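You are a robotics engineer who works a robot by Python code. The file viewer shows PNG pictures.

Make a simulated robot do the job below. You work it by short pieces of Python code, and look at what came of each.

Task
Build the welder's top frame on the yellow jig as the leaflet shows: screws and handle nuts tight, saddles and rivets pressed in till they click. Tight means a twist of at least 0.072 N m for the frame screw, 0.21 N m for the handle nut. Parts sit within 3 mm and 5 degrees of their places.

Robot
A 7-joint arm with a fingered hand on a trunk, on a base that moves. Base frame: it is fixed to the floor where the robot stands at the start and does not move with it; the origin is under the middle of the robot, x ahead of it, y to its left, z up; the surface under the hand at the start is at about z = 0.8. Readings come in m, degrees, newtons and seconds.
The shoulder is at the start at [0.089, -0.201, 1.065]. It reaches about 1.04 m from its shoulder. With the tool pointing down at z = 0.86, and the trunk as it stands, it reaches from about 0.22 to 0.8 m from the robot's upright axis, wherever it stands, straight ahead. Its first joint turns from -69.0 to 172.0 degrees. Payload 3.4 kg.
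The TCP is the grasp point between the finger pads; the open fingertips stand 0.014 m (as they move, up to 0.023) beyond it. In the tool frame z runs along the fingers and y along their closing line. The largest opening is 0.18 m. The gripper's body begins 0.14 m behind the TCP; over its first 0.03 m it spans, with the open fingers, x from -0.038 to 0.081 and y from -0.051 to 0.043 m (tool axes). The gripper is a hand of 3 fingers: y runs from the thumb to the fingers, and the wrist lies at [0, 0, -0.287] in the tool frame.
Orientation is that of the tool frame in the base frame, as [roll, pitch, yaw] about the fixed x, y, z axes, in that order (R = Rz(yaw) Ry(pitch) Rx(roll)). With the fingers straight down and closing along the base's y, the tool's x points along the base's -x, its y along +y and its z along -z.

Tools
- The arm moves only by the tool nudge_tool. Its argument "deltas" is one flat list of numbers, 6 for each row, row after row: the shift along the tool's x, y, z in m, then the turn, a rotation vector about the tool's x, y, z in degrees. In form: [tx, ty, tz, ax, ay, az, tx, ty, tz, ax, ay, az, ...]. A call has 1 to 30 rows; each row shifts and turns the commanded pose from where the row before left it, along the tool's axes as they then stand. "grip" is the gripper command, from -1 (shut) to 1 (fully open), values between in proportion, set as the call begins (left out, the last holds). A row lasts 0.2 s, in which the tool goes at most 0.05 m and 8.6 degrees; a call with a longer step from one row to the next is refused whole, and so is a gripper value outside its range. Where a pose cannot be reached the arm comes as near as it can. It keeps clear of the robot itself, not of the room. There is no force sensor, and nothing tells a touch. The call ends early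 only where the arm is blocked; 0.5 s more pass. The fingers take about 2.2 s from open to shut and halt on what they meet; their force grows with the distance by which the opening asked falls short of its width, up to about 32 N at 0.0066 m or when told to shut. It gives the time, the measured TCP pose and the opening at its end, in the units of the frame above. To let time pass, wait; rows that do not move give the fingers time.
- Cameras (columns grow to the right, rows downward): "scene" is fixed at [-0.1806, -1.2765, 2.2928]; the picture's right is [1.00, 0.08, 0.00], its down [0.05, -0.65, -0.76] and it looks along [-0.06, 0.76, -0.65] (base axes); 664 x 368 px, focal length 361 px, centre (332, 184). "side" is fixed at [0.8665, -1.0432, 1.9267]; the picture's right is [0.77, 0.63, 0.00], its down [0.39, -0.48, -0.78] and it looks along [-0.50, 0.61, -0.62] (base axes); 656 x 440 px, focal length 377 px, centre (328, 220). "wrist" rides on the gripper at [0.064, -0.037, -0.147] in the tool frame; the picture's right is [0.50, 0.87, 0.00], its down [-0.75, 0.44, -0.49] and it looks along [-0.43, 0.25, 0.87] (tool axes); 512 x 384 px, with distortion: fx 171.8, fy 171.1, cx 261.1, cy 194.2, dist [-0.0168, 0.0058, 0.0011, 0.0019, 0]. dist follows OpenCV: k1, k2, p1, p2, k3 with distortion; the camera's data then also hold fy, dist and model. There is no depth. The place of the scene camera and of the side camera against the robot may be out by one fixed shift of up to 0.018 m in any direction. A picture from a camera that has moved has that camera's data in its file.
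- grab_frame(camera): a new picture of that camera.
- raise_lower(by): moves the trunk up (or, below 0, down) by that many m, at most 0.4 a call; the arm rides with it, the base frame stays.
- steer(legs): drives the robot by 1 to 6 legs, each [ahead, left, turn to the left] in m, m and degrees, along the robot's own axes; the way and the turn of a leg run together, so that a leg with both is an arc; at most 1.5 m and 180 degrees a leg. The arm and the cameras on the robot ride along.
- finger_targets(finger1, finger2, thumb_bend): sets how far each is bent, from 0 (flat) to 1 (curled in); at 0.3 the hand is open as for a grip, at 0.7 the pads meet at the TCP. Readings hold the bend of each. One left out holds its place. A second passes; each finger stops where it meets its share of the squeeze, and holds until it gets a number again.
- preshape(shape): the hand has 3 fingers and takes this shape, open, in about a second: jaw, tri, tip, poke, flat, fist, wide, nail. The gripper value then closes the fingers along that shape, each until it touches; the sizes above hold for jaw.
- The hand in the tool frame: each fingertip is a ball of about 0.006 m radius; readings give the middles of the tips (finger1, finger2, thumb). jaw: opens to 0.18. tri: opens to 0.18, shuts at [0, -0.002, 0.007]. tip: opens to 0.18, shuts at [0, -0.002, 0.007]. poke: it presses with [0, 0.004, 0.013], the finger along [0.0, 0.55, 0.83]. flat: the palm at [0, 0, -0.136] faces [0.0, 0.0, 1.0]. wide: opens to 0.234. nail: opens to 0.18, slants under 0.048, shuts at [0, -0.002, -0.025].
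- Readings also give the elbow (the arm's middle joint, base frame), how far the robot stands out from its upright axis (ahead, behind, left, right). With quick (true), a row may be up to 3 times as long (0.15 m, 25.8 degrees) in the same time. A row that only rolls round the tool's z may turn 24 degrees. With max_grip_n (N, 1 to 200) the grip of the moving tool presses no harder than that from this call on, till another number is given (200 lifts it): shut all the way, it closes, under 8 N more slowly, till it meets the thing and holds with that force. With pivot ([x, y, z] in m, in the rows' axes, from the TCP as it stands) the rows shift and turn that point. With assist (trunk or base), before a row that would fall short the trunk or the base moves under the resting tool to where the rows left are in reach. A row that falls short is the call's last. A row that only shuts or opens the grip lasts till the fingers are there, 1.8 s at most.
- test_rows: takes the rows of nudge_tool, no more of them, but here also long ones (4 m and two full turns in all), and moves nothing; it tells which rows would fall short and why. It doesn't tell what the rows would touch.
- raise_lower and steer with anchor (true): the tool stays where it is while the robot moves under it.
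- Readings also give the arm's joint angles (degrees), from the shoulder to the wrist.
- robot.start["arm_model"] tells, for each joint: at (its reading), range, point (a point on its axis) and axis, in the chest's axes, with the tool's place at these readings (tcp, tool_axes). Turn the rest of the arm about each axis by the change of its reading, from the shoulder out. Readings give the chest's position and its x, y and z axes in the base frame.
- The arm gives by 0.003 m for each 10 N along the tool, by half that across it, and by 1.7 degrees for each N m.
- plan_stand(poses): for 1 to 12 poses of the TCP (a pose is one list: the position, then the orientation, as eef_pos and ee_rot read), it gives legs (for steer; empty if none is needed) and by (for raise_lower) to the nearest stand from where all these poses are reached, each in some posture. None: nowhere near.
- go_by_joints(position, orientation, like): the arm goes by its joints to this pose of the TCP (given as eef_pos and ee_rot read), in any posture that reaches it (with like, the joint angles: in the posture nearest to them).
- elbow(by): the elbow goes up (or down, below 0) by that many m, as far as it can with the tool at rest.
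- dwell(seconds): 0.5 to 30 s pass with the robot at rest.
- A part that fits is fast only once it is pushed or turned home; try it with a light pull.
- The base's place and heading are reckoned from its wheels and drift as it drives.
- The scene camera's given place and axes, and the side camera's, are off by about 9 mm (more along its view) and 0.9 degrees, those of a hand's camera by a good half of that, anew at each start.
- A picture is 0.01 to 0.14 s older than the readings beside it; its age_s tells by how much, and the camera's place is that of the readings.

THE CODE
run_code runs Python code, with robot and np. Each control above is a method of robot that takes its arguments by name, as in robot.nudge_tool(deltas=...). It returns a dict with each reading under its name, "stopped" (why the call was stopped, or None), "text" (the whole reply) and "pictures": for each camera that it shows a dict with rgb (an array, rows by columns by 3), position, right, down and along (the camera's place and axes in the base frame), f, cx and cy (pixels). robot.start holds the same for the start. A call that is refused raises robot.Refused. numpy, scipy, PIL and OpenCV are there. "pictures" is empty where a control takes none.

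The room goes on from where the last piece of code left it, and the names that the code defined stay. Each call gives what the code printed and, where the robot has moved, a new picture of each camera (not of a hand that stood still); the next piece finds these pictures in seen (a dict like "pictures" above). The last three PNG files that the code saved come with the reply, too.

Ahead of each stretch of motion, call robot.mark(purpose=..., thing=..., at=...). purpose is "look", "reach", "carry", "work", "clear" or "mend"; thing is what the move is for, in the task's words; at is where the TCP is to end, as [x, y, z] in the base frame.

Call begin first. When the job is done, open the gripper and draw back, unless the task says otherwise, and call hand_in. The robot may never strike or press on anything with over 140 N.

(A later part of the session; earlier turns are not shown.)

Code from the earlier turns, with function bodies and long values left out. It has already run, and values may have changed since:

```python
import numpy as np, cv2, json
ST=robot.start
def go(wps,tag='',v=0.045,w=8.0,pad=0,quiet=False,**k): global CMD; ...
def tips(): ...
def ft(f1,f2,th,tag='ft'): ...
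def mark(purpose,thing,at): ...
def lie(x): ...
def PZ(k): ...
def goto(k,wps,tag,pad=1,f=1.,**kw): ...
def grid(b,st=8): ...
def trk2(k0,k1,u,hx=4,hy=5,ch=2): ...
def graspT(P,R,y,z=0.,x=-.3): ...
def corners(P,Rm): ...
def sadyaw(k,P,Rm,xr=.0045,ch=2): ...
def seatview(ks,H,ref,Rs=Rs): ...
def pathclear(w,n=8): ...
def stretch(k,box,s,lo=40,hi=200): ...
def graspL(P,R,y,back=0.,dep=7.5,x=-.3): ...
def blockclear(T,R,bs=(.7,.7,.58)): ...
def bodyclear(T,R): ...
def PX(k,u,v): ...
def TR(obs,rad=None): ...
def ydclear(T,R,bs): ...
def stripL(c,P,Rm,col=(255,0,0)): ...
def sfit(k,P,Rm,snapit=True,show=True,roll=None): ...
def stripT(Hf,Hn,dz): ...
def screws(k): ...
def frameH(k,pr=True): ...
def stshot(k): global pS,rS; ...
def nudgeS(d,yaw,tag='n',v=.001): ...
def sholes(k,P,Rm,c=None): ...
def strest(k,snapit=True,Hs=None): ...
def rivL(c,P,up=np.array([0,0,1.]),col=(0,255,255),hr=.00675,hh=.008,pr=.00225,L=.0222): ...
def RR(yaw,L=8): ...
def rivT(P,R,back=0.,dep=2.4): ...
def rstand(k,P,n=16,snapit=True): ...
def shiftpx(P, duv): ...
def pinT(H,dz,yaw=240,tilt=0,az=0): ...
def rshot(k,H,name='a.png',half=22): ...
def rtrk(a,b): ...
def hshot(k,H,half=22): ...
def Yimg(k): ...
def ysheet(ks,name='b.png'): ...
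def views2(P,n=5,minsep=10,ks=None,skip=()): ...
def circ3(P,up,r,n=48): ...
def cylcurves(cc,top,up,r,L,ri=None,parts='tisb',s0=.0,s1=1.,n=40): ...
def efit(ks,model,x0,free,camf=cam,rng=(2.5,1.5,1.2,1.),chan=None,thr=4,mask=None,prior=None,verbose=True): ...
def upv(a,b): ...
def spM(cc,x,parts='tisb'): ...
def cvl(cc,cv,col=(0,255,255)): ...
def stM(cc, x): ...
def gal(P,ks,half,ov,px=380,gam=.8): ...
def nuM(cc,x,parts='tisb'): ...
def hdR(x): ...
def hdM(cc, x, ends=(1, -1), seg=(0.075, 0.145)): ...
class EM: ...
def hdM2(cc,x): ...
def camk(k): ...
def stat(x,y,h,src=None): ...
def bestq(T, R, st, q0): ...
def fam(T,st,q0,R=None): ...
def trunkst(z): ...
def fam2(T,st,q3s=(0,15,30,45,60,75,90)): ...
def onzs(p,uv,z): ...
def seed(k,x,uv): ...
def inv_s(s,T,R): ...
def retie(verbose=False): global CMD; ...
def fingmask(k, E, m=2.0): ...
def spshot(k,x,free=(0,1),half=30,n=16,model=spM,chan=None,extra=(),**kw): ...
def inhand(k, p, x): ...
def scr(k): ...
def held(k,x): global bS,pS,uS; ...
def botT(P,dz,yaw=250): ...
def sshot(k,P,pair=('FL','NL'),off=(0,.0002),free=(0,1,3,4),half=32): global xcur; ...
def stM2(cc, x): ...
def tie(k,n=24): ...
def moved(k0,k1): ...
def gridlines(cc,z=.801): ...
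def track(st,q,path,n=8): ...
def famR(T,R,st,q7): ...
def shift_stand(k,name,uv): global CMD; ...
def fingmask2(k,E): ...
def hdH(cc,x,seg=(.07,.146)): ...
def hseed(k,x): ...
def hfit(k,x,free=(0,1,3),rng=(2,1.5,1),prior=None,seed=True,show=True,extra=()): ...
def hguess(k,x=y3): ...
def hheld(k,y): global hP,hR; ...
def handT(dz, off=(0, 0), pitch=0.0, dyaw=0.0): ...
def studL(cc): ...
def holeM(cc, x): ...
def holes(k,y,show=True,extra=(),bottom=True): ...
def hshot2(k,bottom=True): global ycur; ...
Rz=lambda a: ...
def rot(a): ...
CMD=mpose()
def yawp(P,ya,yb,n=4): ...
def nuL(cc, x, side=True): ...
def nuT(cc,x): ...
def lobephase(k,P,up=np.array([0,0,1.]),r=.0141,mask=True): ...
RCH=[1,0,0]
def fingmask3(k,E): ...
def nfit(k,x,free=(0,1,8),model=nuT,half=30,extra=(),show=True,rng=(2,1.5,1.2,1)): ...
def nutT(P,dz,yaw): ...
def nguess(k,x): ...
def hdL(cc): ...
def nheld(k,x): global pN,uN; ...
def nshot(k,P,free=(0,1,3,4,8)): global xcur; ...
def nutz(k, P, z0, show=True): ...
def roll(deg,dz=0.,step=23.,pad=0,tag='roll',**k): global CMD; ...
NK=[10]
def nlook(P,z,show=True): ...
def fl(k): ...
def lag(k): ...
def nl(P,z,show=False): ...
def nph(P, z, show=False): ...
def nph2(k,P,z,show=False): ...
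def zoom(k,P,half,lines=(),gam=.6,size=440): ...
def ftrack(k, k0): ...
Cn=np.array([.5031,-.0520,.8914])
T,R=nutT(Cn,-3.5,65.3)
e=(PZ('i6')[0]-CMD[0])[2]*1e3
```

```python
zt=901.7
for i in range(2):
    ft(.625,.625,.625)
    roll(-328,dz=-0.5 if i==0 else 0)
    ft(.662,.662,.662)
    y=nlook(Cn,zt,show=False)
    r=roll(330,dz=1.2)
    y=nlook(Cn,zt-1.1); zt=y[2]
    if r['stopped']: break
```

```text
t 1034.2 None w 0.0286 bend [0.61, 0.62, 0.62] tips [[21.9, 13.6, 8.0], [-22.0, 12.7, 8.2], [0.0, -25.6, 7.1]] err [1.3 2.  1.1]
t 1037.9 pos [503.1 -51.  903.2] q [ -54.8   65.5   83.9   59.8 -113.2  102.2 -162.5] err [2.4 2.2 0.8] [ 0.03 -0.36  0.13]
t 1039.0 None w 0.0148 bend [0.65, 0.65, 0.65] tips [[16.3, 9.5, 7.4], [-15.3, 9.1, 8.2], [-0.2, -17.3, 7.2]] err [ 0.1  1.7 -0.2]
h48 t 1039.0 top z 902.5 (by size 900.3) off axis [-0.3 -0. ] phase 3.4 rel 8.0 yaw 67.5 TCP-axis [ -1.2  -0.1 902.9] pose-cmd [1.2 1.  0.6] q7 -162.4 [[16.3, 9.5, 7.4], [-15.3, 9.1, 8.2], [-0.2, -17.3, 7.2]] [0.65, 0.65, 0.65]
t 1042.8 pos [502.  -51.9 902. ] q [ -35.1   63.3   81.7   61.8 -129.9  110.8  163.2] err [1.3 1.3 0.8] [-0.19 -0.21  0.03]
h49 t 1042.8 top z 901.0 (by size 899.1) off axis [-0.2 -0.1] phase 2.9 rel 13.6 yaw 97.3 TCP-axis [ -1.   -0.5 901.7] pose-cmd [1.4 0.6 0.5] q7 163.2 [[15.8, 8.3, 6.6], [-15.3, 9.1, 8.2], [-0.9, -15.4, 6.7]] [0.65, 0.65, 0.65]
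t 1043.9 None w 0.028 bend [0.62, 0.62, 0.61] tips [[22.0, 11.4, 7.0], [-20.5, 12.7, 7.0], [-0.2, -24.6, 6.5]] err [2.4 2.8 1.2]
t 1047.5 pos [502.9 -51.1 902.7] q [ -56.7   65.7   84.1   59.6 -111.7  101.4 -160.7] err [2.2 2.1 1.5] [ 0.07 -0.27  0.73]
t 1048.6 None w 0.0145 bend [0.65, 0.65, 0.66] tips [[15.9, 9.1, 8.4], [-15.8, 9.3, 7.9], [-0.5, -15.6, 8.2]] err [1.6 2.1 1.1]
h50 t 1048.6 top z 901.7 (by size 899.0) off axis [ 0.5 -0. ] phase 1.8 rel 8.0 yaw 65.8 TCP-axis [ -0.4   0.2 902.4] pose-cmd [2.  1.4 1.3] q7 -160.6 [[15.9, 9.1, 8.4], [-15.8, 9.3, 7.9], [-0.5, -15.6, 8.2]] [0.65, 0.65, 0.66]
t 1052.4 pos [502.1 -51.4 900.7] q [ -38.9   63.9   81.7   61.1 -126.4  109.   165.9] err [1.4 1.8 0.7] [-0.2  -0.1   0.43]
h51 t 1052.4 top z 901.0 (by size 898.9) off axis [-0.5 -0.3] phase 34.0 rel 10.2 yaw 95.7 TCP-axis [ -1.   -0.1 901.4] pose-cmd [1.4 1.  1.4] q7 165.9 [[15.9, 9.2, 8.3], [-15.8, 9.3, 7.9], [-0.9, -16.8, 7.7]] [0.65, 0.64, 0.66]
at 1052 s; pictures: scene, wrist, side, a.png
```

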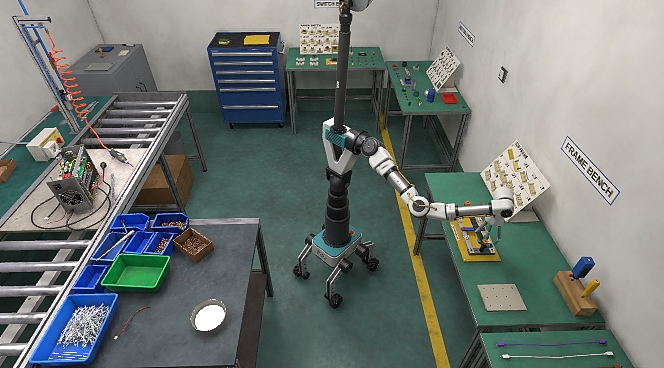

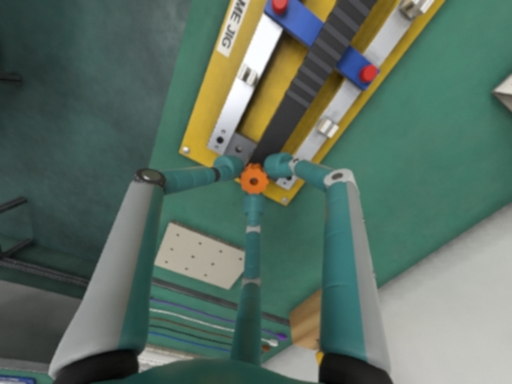

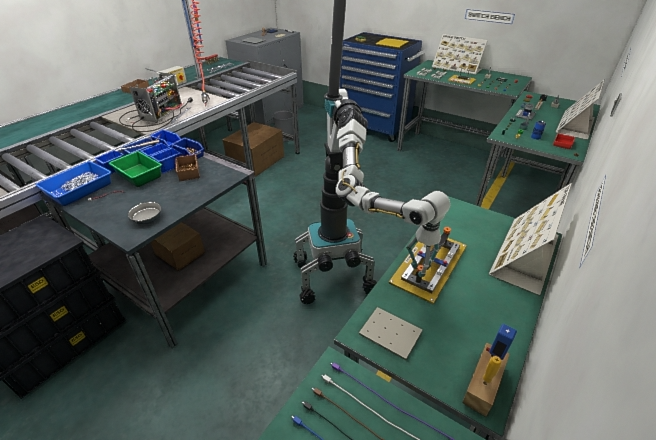

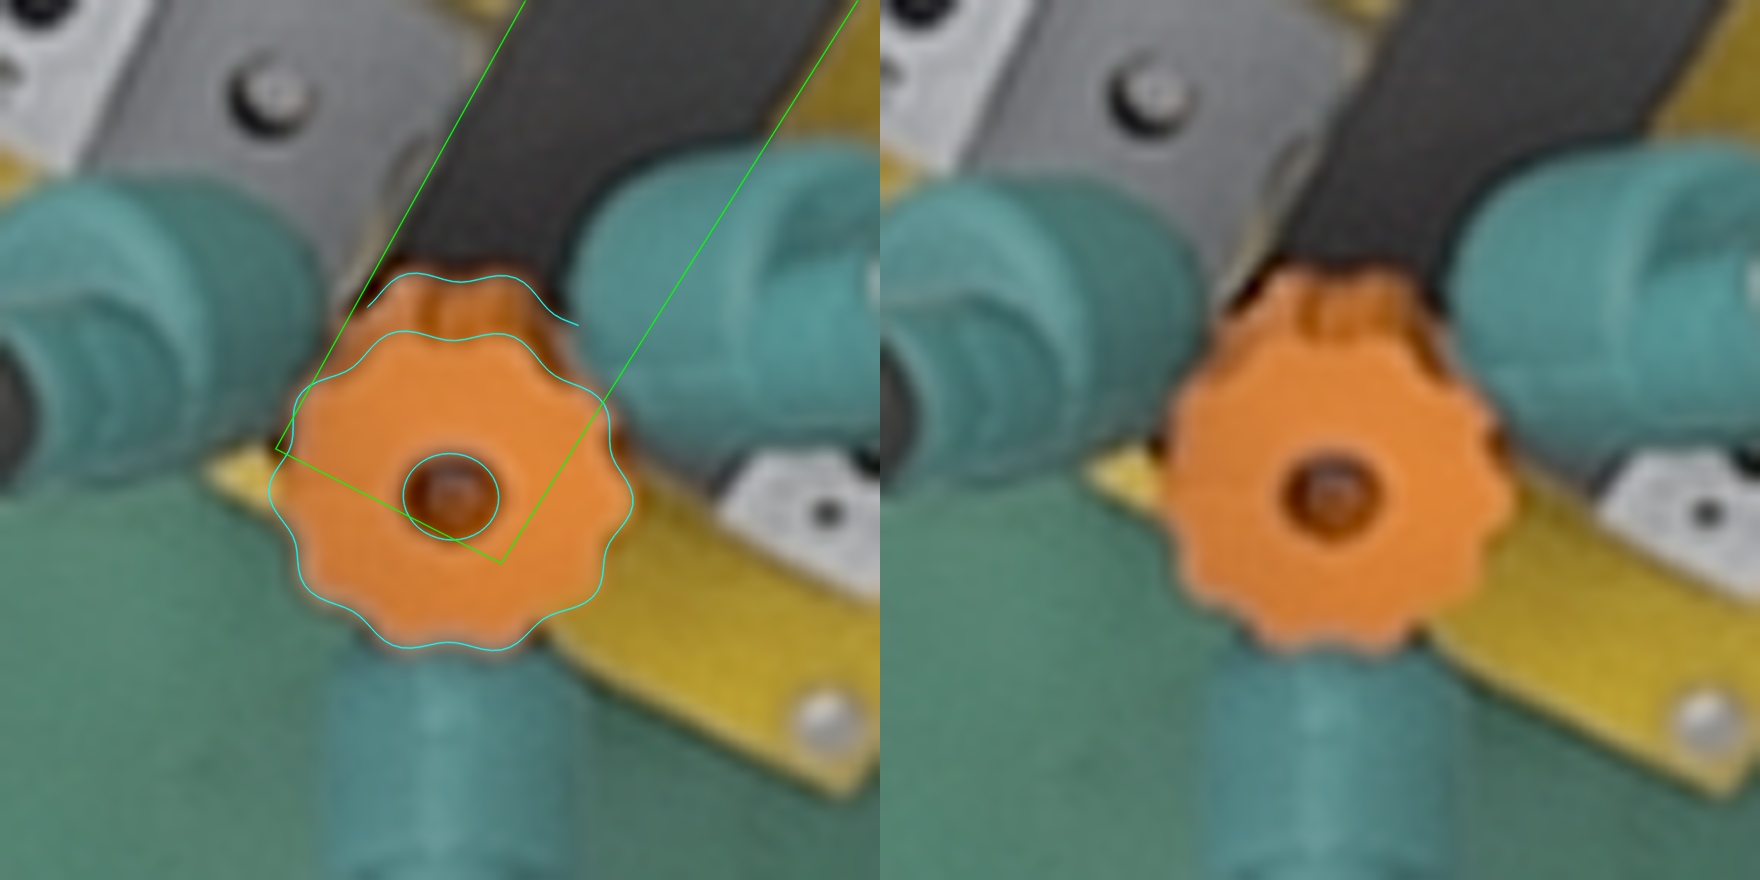

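```python
def rel_(y):
    T,R=PZ('h%d'%(NK[0]-1)); return (y[8]-np.degrees(np.arctan2(R[1,0],R[0,0])))%36
def wrap36(a): return (a+18)%36-18
ft(.625,.625,.625)
roll(-332)
ft(.663,.663,.663)
y=nlook(Cn,900,show=False); r0=rel_(y)
roll(220,dz=1.2,step=22)
y=nlook(Cn,899.3); d=wrap36(rel_(y)-r0); print('slip',d,'lag',lag('h%d'%(NK[0]-1)))
tp=np.array(tips()); calm=abs(d-3)<7 and np.abs(tp[:,:2]-[[15.7,9],[-15.7,9],[0,-17]]).max()<2.6
if calm:
    roll(110,step=22); y=nlook(Cn,899); d=wrap36(rel_(y)-r0); print('slip',d,'lag',lag('h%d'%(NK[0]-1)))
```

```text
t 1053.6 None w 0.0268 bend [0.62, 0.62, 0.62] tips [[22.4, 12.0, 7.7], [-22.4, 12.1, 8.1], [0.2, -24.6, 8.4]] err [1.5 1.5 0.8]
t 1057.2 pos [502.1 -52.  900.3] q [ -56.4   65.7   84.1   59.6 -111.9  101.6 -162.6] err [1.4 1.2 0.3] [ 0.06 -0.04  0.43]
t 1058.7 None w 0.0146 bend [0.65, 0.65, 0.66] tips [[14.9, 9.1, 6.7], [-15.8, 9.7, 7.9], [0.4, -16.5, 8.8]] err [3.5 1.  0.6]
h52 t 1058.7 top z 902.1 (by size 898.2) off axis [-0. -0.] phase 32.1 rel 0.5 yaw 67.6 TCP-axis [ -0.6  -0.4 900.3] pose-cmd [1.8 0.8 0.3] q7 -162.5 [[14.9, 9.1, 6.7], [-15.8, 9.7, 7.9], [0.4, -16.5, 8.8]] [0.65, 0.65, 0.66]
t 1061.5 pos [503.4 -51.1 899.8] q [ -42.3   64.2   82.1   61.  -123.3  107.6   54.9] err [2.7 2.1 1. ] [-0.07 -0.04  0.63]
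h53 t 1061.5 top z 899.3 (by size 897.8) off axis [-0.4  0.3] phase 3.2 rel 11.4 yaw 207.8 TCP-axis [  0.1   1.1 899.7] pose-cmd [2.5 2.3 0.9] q7 54.9 [[17.8, 7.7, 7.9], [-14.0, 8.5, 7.2], [-0.5, -18.1, 7.1]] [0.65, 0.65, 0.64]
slip 10.976195389925351 lag 0.5539661202654397
at 1062 s; pictures: scene, wrist, side, a.png
```

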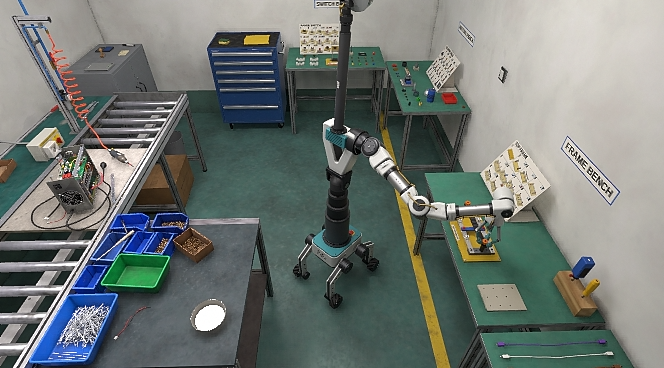

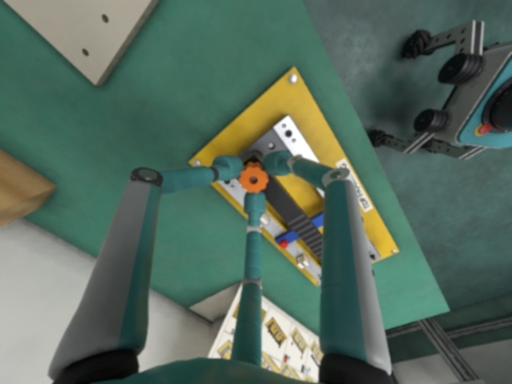

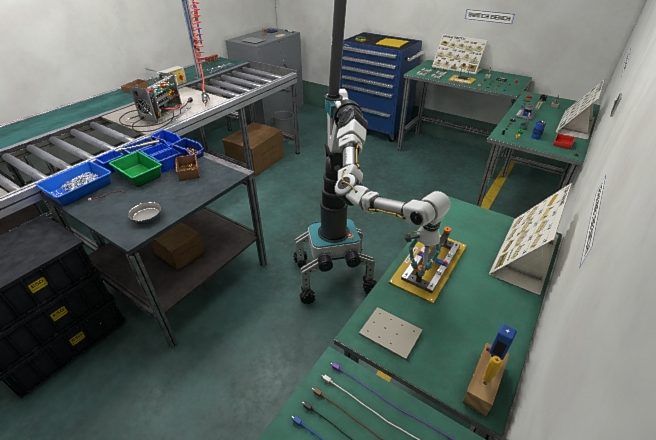

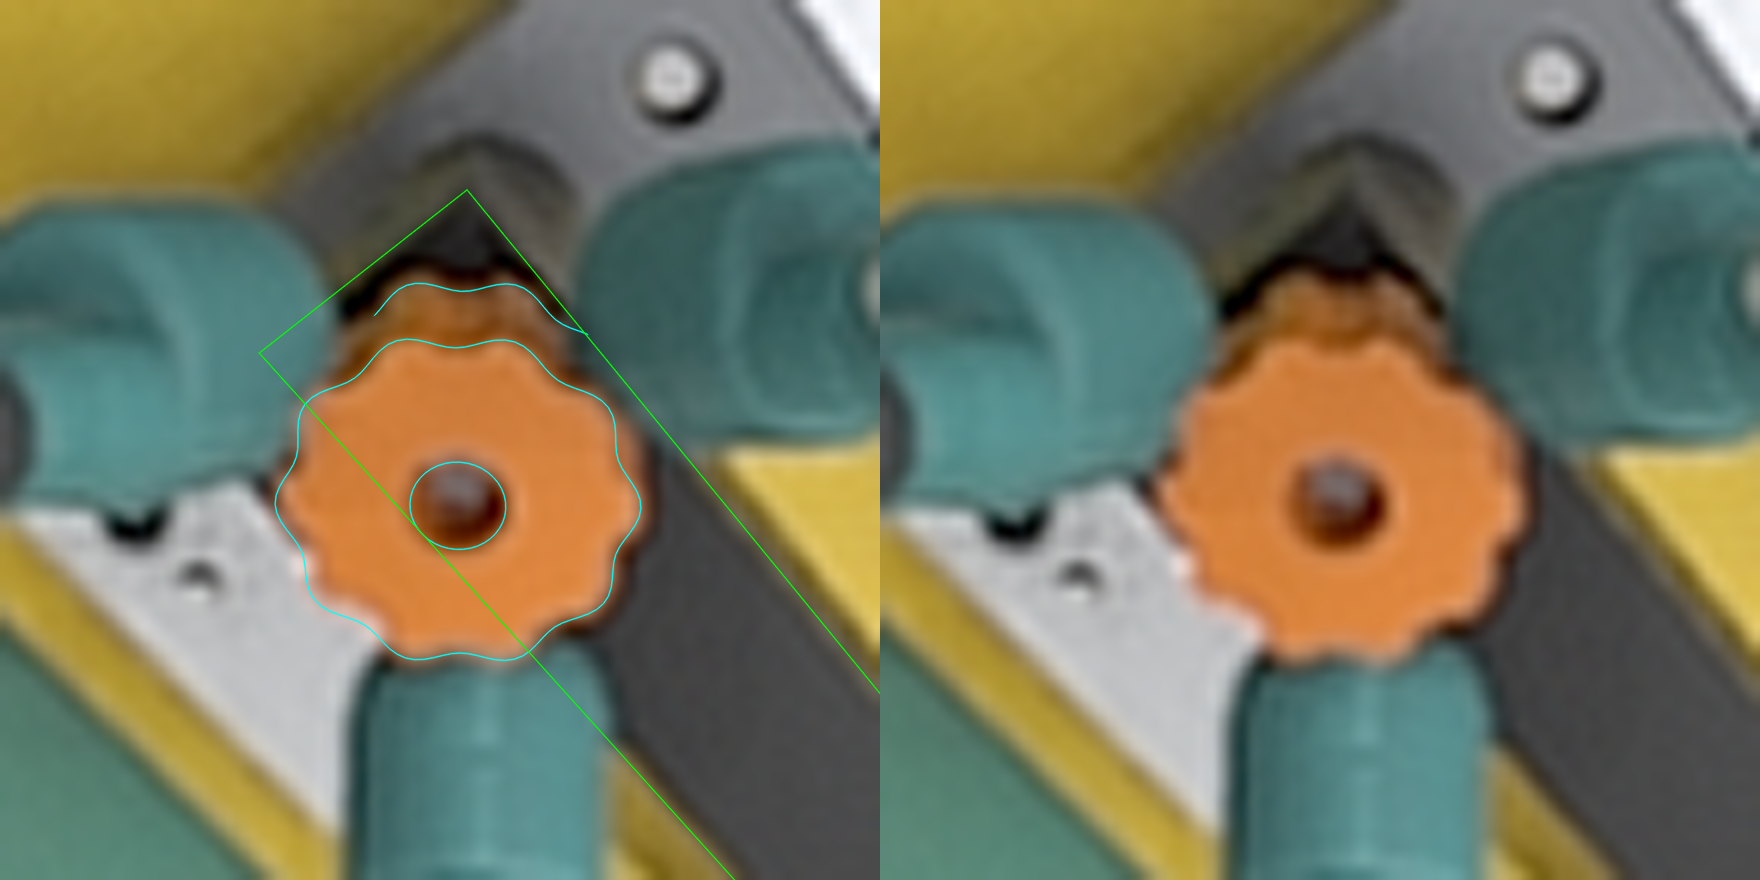

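```python
Cn=np.array([.5028,-.0521,.8914])
ph=nph2('h53',Cn,898.5)[8]
for i in range(4):
    roll(28,dz=1.5 if i==0 else 0,step=14); y=nph(Cn,898.5,True); adv=(ph-y[8]+4)%36-4; ph=y[8]; print('   nut went %.1f'%adv,ftrack('h%d'%(NK[0]-1),'h41'))
    if adv<17 or ST['joint angles'][6]>140: break
```

```text
h53 t 1061.5 phase 2.6 2.8 yaw 207.8 lag 0.55 off [-0.1  0.8] toward cam -0.6 pose-cmd [2.5 2.3 0.9] z 899.7 q7 54.9 [[17.8, 7.7, 7.9], [-14.0, 8.5, 7.2], [-0.5, -18.1, 7.1]]
t 1062.8 pos [501.8 -52.7 899.1] q [ -41.1   64.2   81.6   60.8 -124.5  107.9   82.5] err [1.1 0.5 1.8] [-0.29 -0.07  0.53]
h54 t 1062.8 phase 6.0 5.7 yaw 179.7 lag 0.48 off [0.1 0.5] toward cam -0.3 pose-cmd [1.8 0.5 1.8] z 899.1 q7 82.5 [[14.4, 9.9, 7.7], [-15.9, 7.9, 8.5], [-0.3, -17.0, 8.4]]
   nut went -3.4 [(14.0, 14.0, 0.82), (0.75, -0.25, 0.96), (1.0, -1.0, 0.77)]
at 1063 s; pictures: scene, wrist, side, a.png
```

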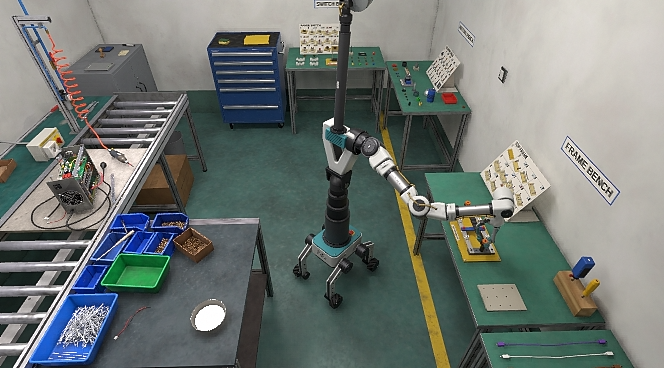

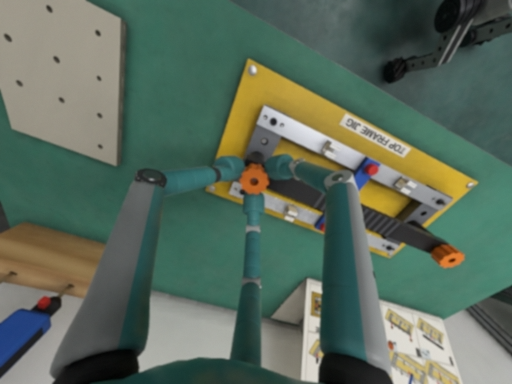

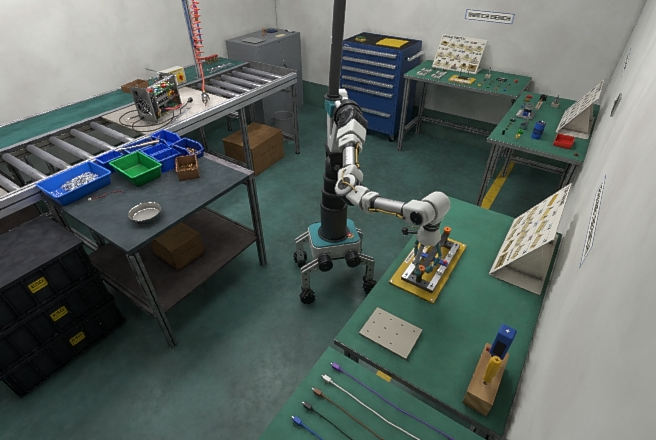

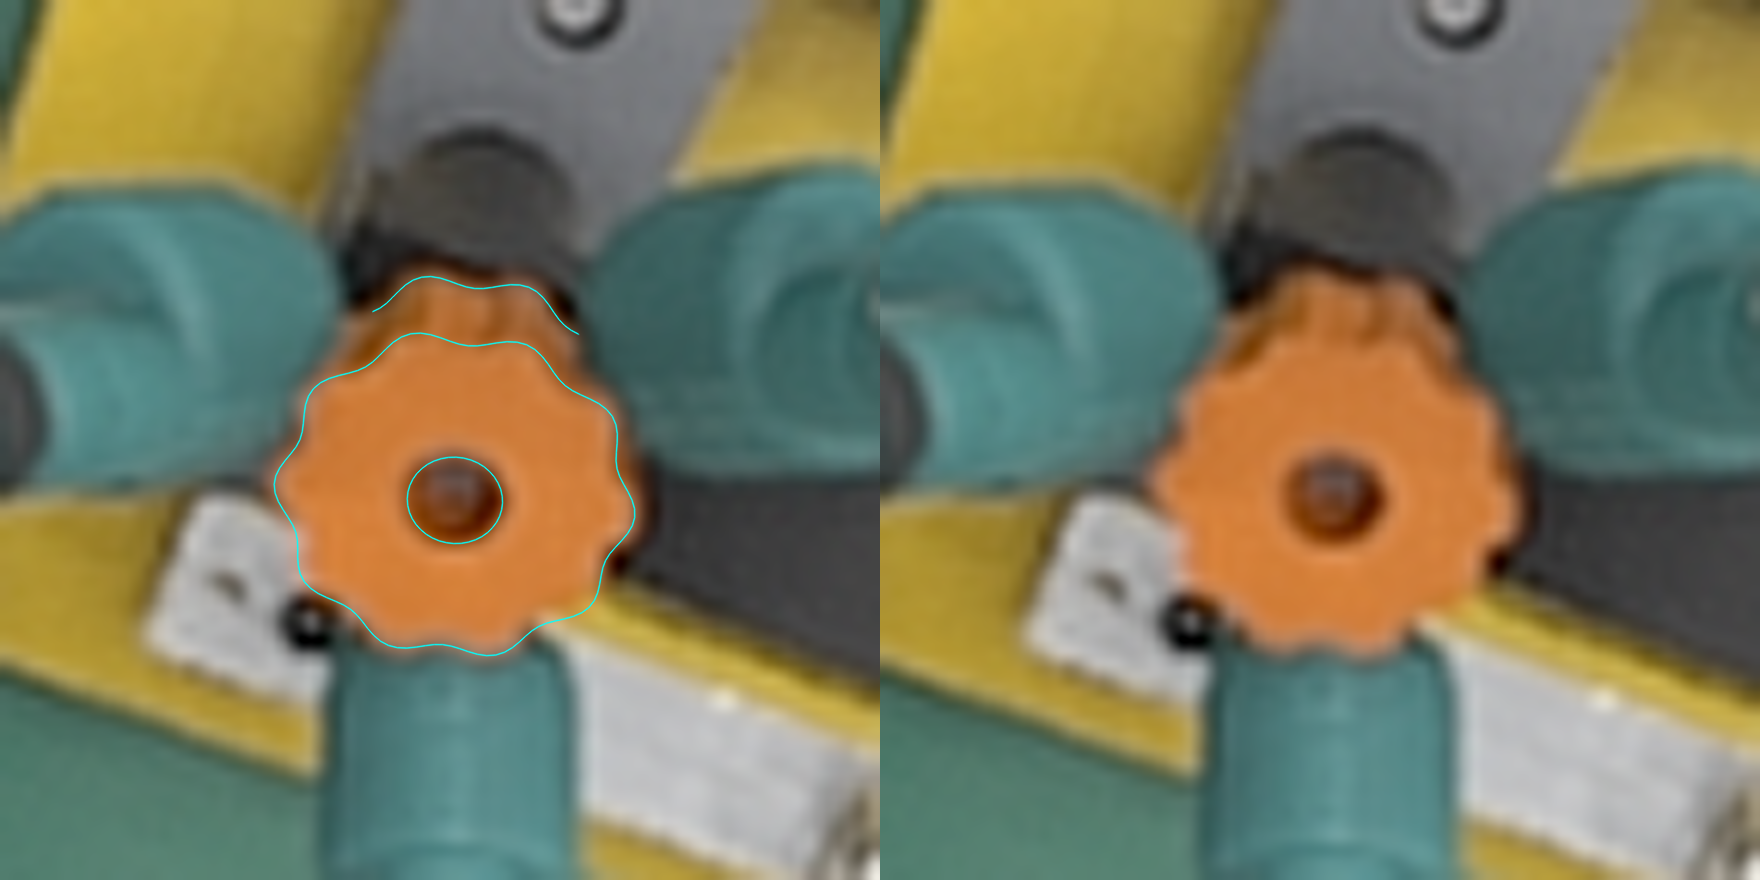

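```python
for i in range(4):
    roll(20,step=20); y=nph(Cn,898.5,True); adv=(ph-y[8]+6)%36-6; ph=y[8]; print('   nut went %.1f'%adv,ftrack('h%d'%(NK[0]-1),'h41'))
    if adv<11 or ST['joint angles'][6]>148: break
```

```text
t 1063.6 pos [502.4 -51.5 899.2] q [ -42.    64.2   81.6   60.8 -123.6  107.3  103. ] err [1.7 1.7 1.9] [-0.17 -0.07  0.23]
h55 t 1063.6 phase 29.3 30.4 yaw 159.5 lag 0.25 off [-0.   0.6] toward cam -0.0 pose-cmd [2.6 1.  1.6] z 898.8 q7 103.0 [[17.5, 7.1, 8.1], [-15.0, 9.3, 7.5], [-0.3, -17.0, 8.4]]
   nut went 12.7 [(-1.5, -2.0, 0.76), (2.25, -0.25, 0.98), (0.0, -1.0, 0.77)]
t 1064.5 pos [502.8 -51.3 899.6] q [ -39.6   63.8   81.5   60.9 -125.3  108.2  122.2] err [2.1 1.9 2.3] [ 0.2  -0.38  0.53]
h56 t 1064.5 phase 0.0 35.6 yaw 139.7 lag 0.46 off [1.  0.4] toward cam -0.8 pose-cmd [1.9 1.6 1.9] z 899.2 q7 122.2 [[15.2, 8.7, 8.2], [-17.1, 7.9, 8.3], [0.3, -18.0, 8.1]]
   nut went 29.3 [(0.0, 1.25, 0.81), (-1.0, 0.0, 0.98), (0.5, -0.25, 0.76)]
t 1065.3 pos [502.5 -49.7 899.4] q [ -41.2   64.1   81.8   61.  -124.1  108.   142.7] err [1.8 3.5 2.1] [-0.08 -0.05  0.53]
h57 t 1065.3 phase 13.4 12.7 yaw 119.6 lag 0.38 off [ 1.1 -0. ] toward cam -0.9 pose-cmd [1.4 2.8 2.2] z 899.5 q7 142.7 [[11.6, 12.6, 8.0], [-19.9, 5.4, 8.8], [-0.4, -17.3, 7.9]]
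   nut went 22.6 [(1.0, 4.75, 0.84), (-4.0, 0.0, 0.99), (0.5, -0.5, 0.74)]
t 1066.2 pos [503.3 -54.  898.4] q [ -38.9   64.    81.6   60.7 -126.3  109.   162. ] err [ 2.6 -0.8  1.1] [-0.24  0.07  0.13]
h58 t 1066.2 phase 13.2 13.0 yaw 99.5 lag 0.26 off [1.3 0.1] toward cam -0.6 pose-cmd [1.5 0.2 1.4] z 898.7 q7 162.0 [[20.6, -4.8, 5.7], [-5.8, 19.1, 4.7], [0.2, -16.9, 8.0]]
   nut went 0.2 [(-7.0, -12.25, 0.92), (12.0, -1.25, 0.98), (1.25, 0.0, 0.76)]
at 1066 s; pictures: scene, wrist, side, a.png
```

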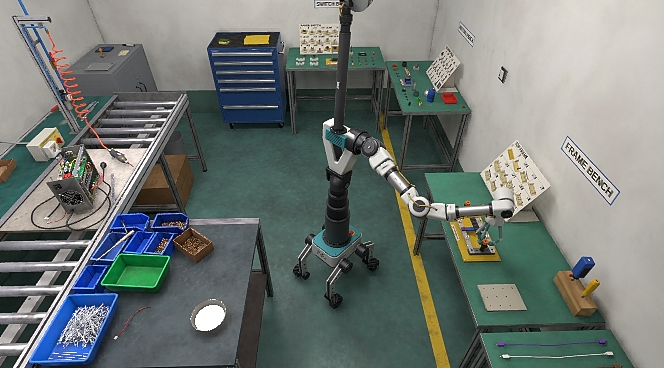

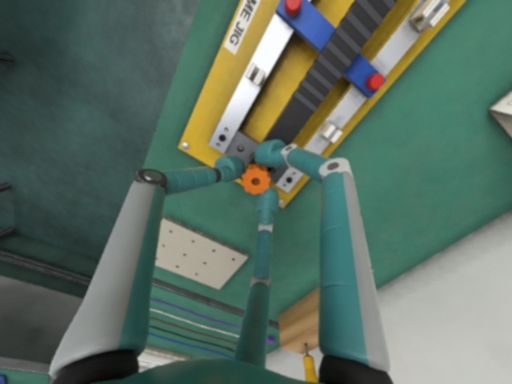

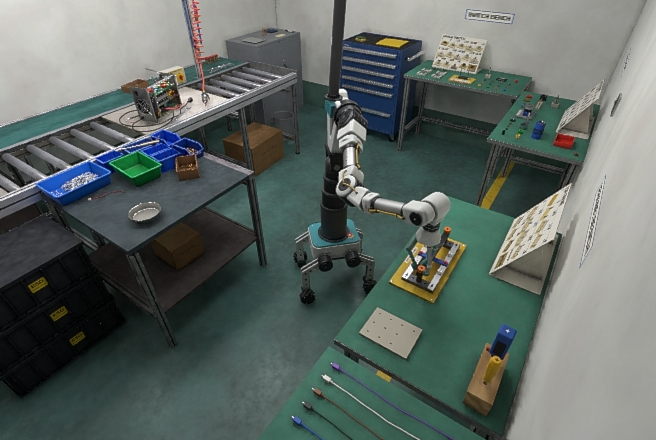

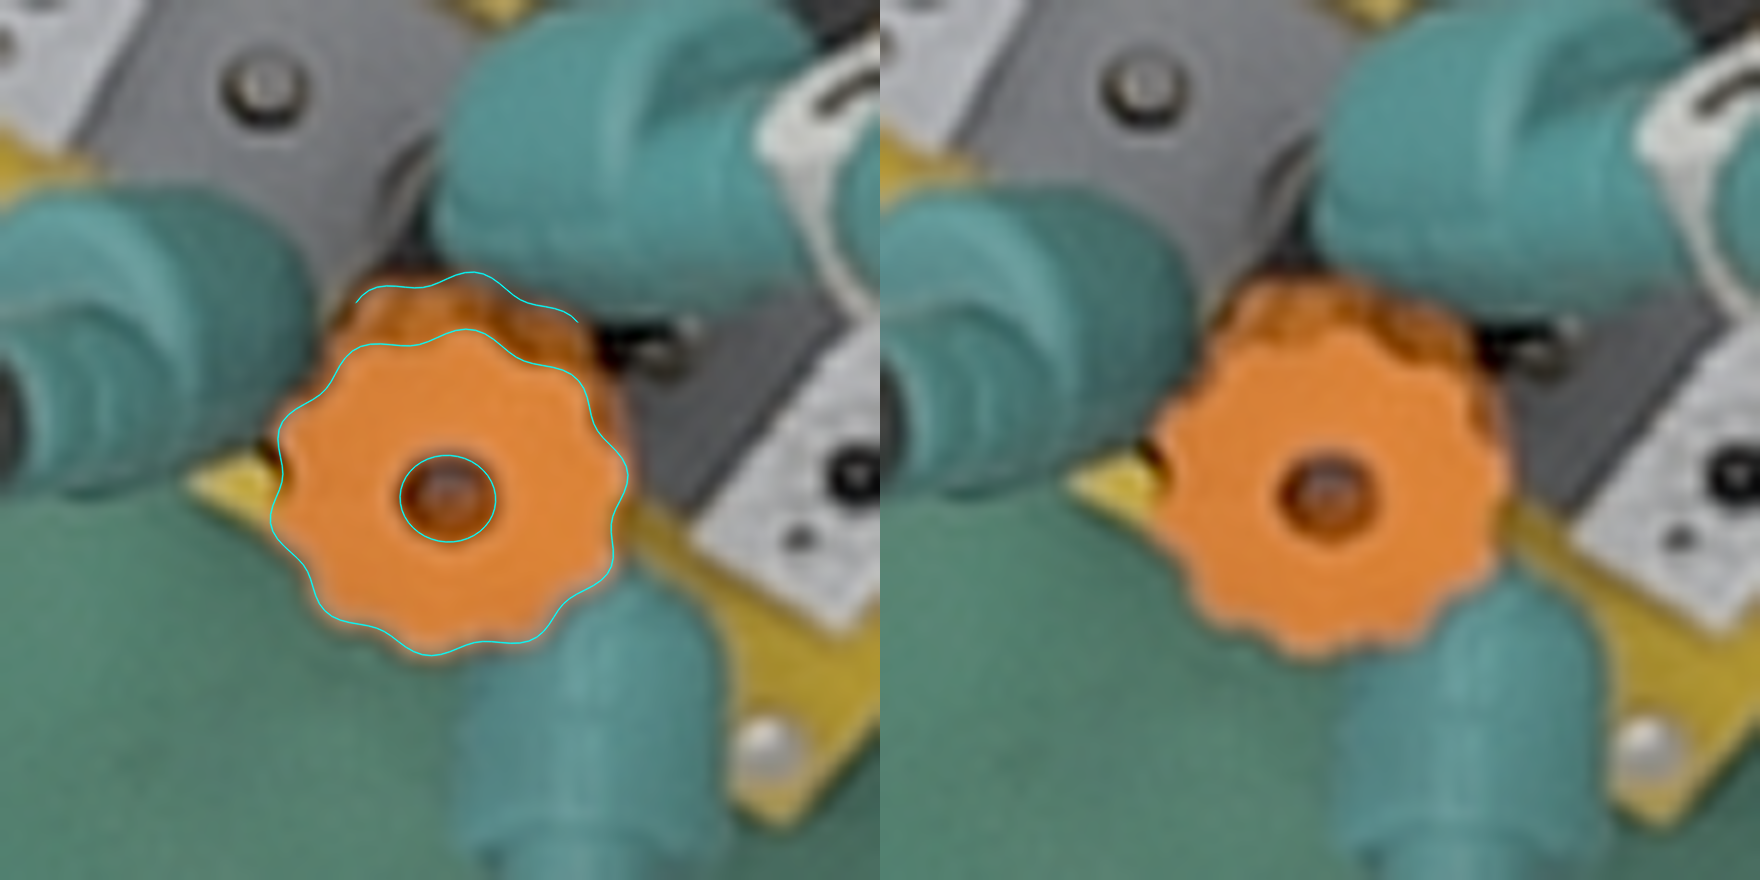

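```python
ft(.62,.62,.62); y=nph(Cn,898.3); ka='h%d'%(NK[0]-1)
T,R=PZ(ka); yaw=np.degrees(np.arctan2(R[1,0],R[0,0])); back=200+wrap36(y[8]-(yaw+200)-2); print('roll back',back)
roll(-back,dz=-3.5); y=nph(Cn,898.3,True); kb='h%d'%(NK[0]-1)
x=np.r_[Cn[:2]*1e3,898,0,0,27.6,7.6,13.4,y[8],.62]
for ch in [RCH,[1,-1,0]]:
    yy,_=efit([ka,kb],nuT,x,[0,1,2,5,8],rng=(1.5,1.2,1,1),chan=ch,verbose=False); print(ch,np.round(yy,2))
print(scr(ka),scr(kb))
```

```text
t 1067.5 None w 0.0281 bend [0.62, 0.62, 0.62] tips [[21.5, 12.9, 6.9], [-20.3, 13.3, 7.3], [0.2, -25.1, 7.3]] err [2.3 2.9 2. ]
h59 t 1067.5 phase 4.1 3.9 yaw 99.5 lag 0.23 off [ 0.8 -0.1] toward cam -0.5 pose-cmd [2.3 2.6 2.2] z 899.5 q7 162.1 [[21.5, 12.9, 6.9], [-20.3, 13.3, 7.3], [0.2, -25.1, 7.3]]
roll back 190.59731768058015
t 1070.1 pos [504.2 -50.7 902.9] q [ -54.9   65.9   83.3   59.6 -113.   102.2  -25.2] err [3.5 2.5 2.1] [-0.24 -0.09  0.63]
h60 t 1070.1 phase 4.3 4.0 yaw 290.3 lag 0.47 off [-0.   0.7] toward cam -0.5 pose-cmd [2.6 2.6 1.6] z 902.3 q7 -25.2 [[21.5, 12.9, 6.9], [-20.7, 12.0, 7.0], [0.2, -25.1, 7.3]]
[1, 0, 0] [503.27 -51.72 899.42   0.     0.    27.28   7.6   13.4    3.99   0.62]
[1, -1, 0] [503.22 -51.75 899.07   0.     0.    27.74   7.6   13.4    4.31   0.62]
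{'NR': array([ 0.45180903, -0.05736377,  0.8315    ]), 'FR': array([ 0.55500292, -0.04620991,  0.8315    ])} {'NR': array([ 0.45201113, -0.05763764,  0.8315    ]), 'FR': array([ 0.55511427, -0.0462783 ,  0.8315    ]), 'NL': array([0.42317893, 0.21477162, 0.8315    ])}
at 1070 s; pictures: scene, wrist, side, a.png
```

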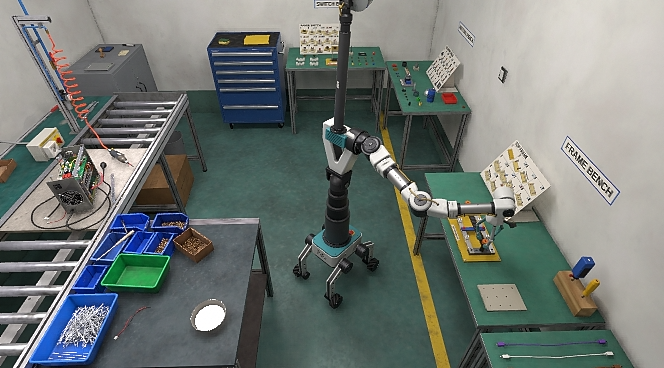

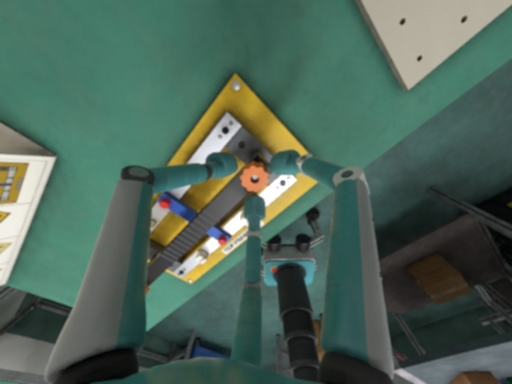

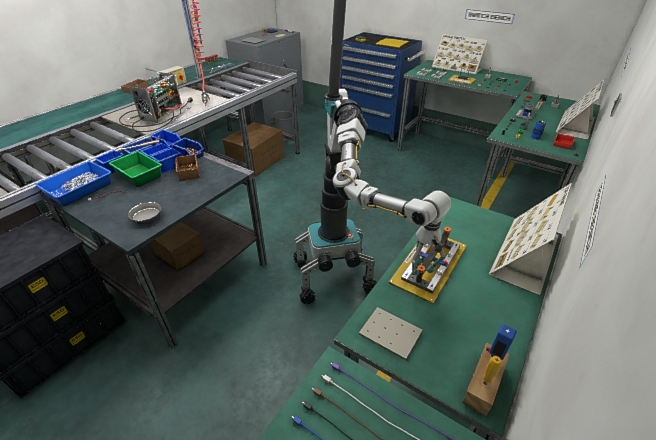

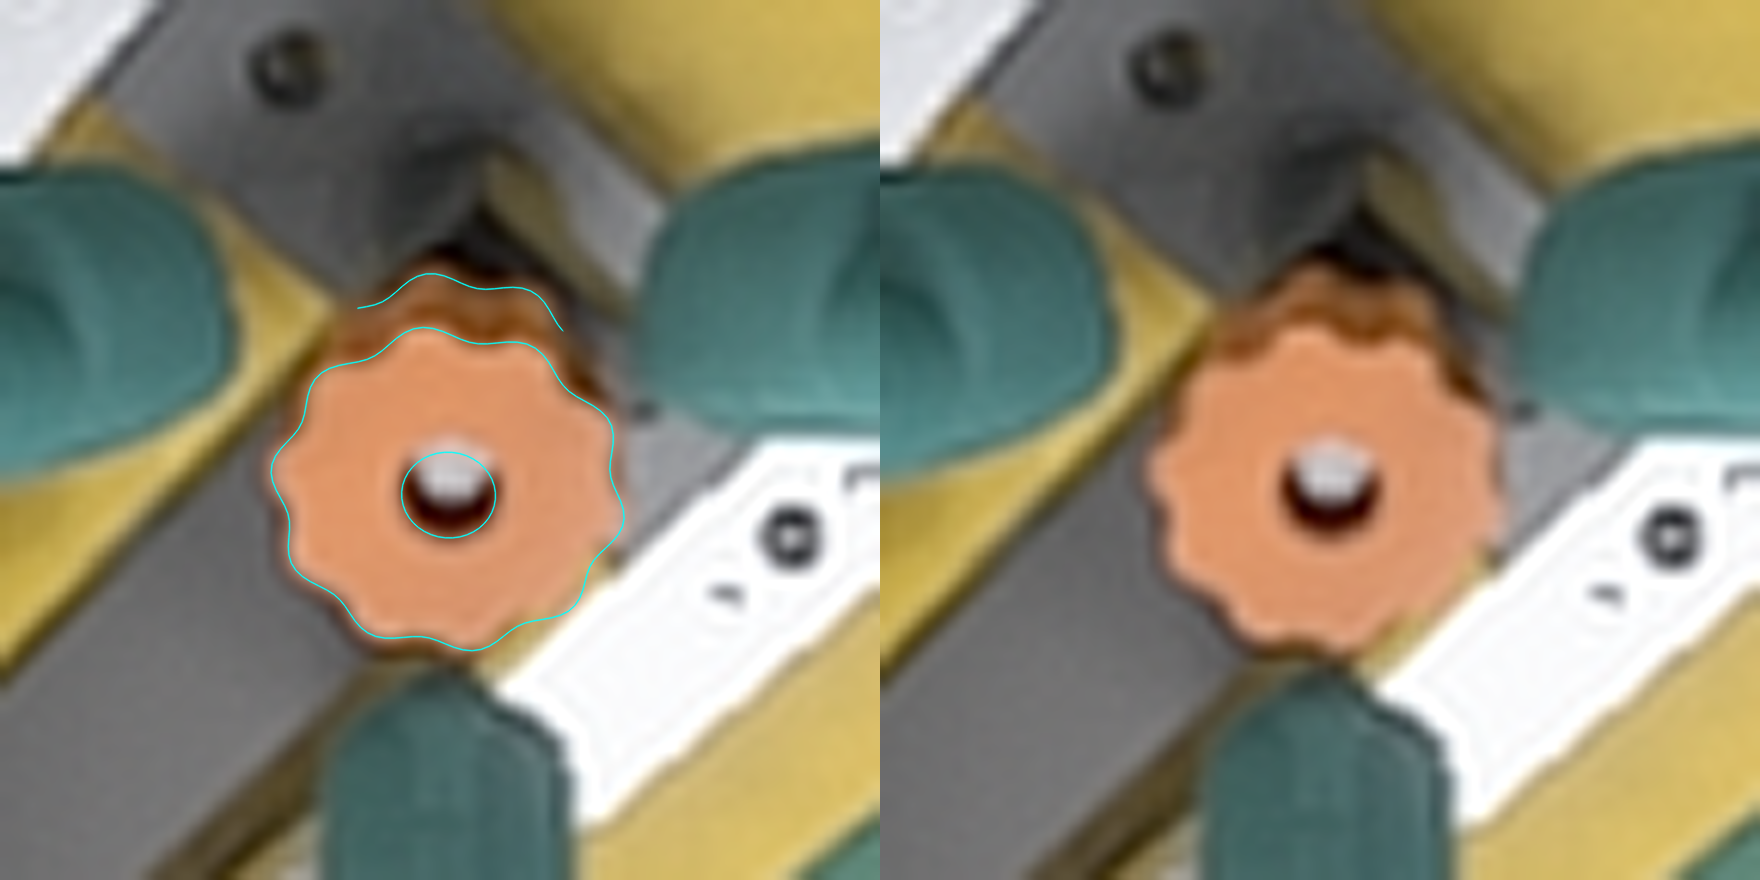

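```python
Cn=np.array([.50325,-.05175,.8914])
T,R=PZ('h60'); print(np.round((T-Cn)*1e3,1))
go([(CMD[0]+[0,-.0009,0],CMD[1])],'n')
ft(.663,.663,.663); y=nph(Cn,899.2); r0=rel_(y)
roll(92,dz=4.0); y=nph(Cn,899,True); print('slip',wrap36(rel_(y)-r0),ftrack('h%d'%(NK[0]-1),'h41'))
```

```text
[ 0.   1.3 10.9]
t 1071.1 pos [502.8 -50.8 901.9] w 0.0281 q [ -55   66   83   60 -113  102  -25] err [2.1 3.3 1.1] [-0.24 -0.09  0.63]
t 1072.4 None w 0.0144 bend [0.65, 0.65, 0.65] tips [[15.0, 9.4, 6.6], [-14.2, 9.8, 6.7], [0.3, -17.0, 6.9]] err [2.3 2.3 1.4]
h61 t 1072.4 phase 3.3 3.6 yaw 290.3 lag 0.45 off [-0.8  0.1] toward cam -0.6 pose-cmd [2.7 2.2 0.5] z 901.3 q7 -25.3 [[15.0, 9.4, 6.6], [-14.2, 9.8, 6.7], [0.3, -17.0, 6.9]]
t 1074.0 pos [502.3 -51.4 899.3] q [ -47.1   64.7   82.2   60.3 -119.2  105.    65.1] err [1.7 2.7 2.5] [-0.27 -0.3   0.73]
h62 t 1074.0 phase 21.9 23.3 yaw 198.5 lag 0.66 off [-1.1  0.1] toward cam 0.7 pose-cmd [2.3 1.9 2.7] z 899.5 q7 65.1 [[15.1, 7.9, 7.5], [-14.3, 10.0, 7.2], [0.3, -17.0, 6.9]]
slip 2.4268186799139357 [(-0.75, 0.25, 0.86), (2.5, 0.5, 0.94), (0.25, -0.75, 0.86)]
at 1074 s; pictures: scene, wrist, side, a.png
```

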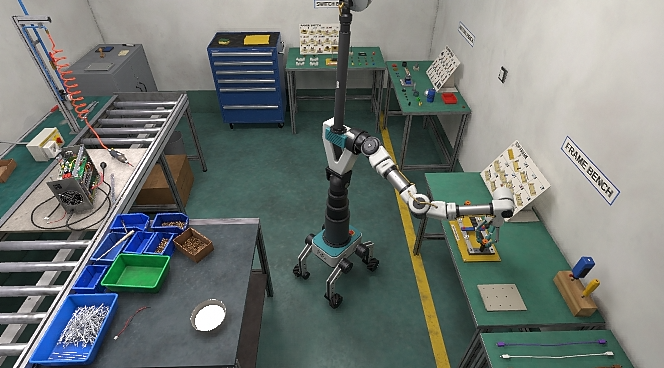

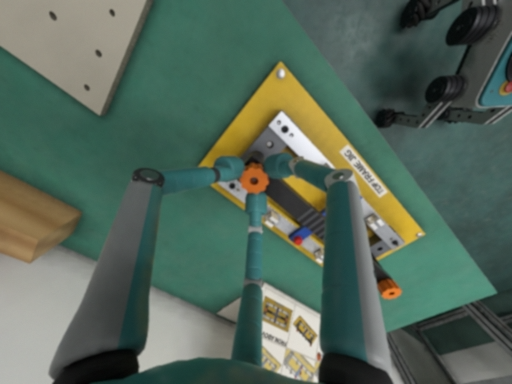

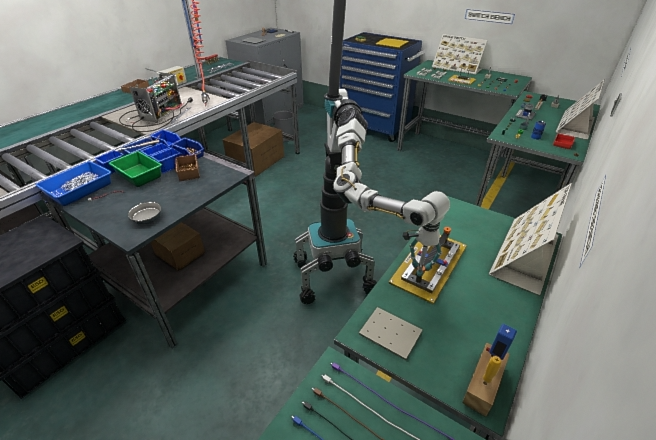

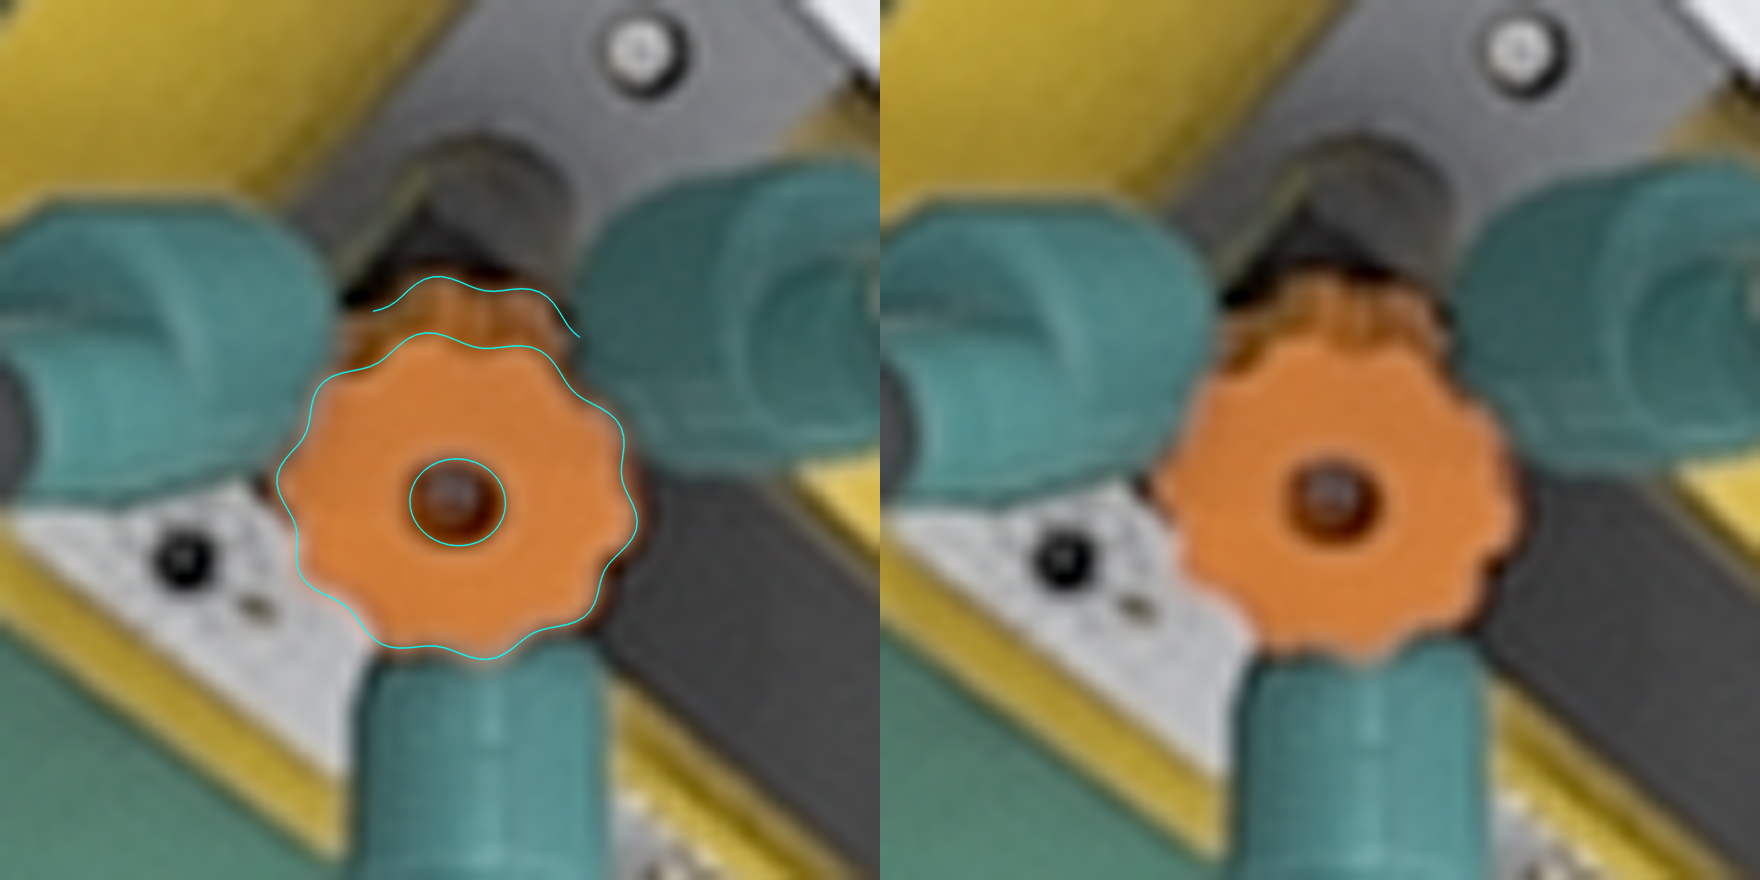

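```python
roll(96,step=24); y=nph(Cn,898.7,True); print('slip',wrap36(rel_(y)-r0),ftrack('h%d'%(NK[0]-1),'h41'))
```

```text
t 1075.4 pos [502.5 -52.5 899. ] q [ -37.3   63.5   81.3   61.3 -127.6  109.3  158.6] err [1.8 1.6 2.2] [-0.18 -0.24  0.83]
h63 t 1075.4 phase 2.3 3.3 yaw 102.6 lag 0.79 off [-0.5  0.1] toward cam 0.4 pose-cmd [1.3 1.8 2.4] z 899.2 q7 158.6 [[15.9, 7.8, 7.6], [-14.0, 11.8, 7.2], [-0.1, -16.2, 7.6]]
slip 6.699055869816547 [(0.0, -1.25, 0.92), (3.25, 0.75, 0.99), (0.25, 0.5, 0.75)]
at 1075 s; pictures: scene, wrist, side, a.png
```

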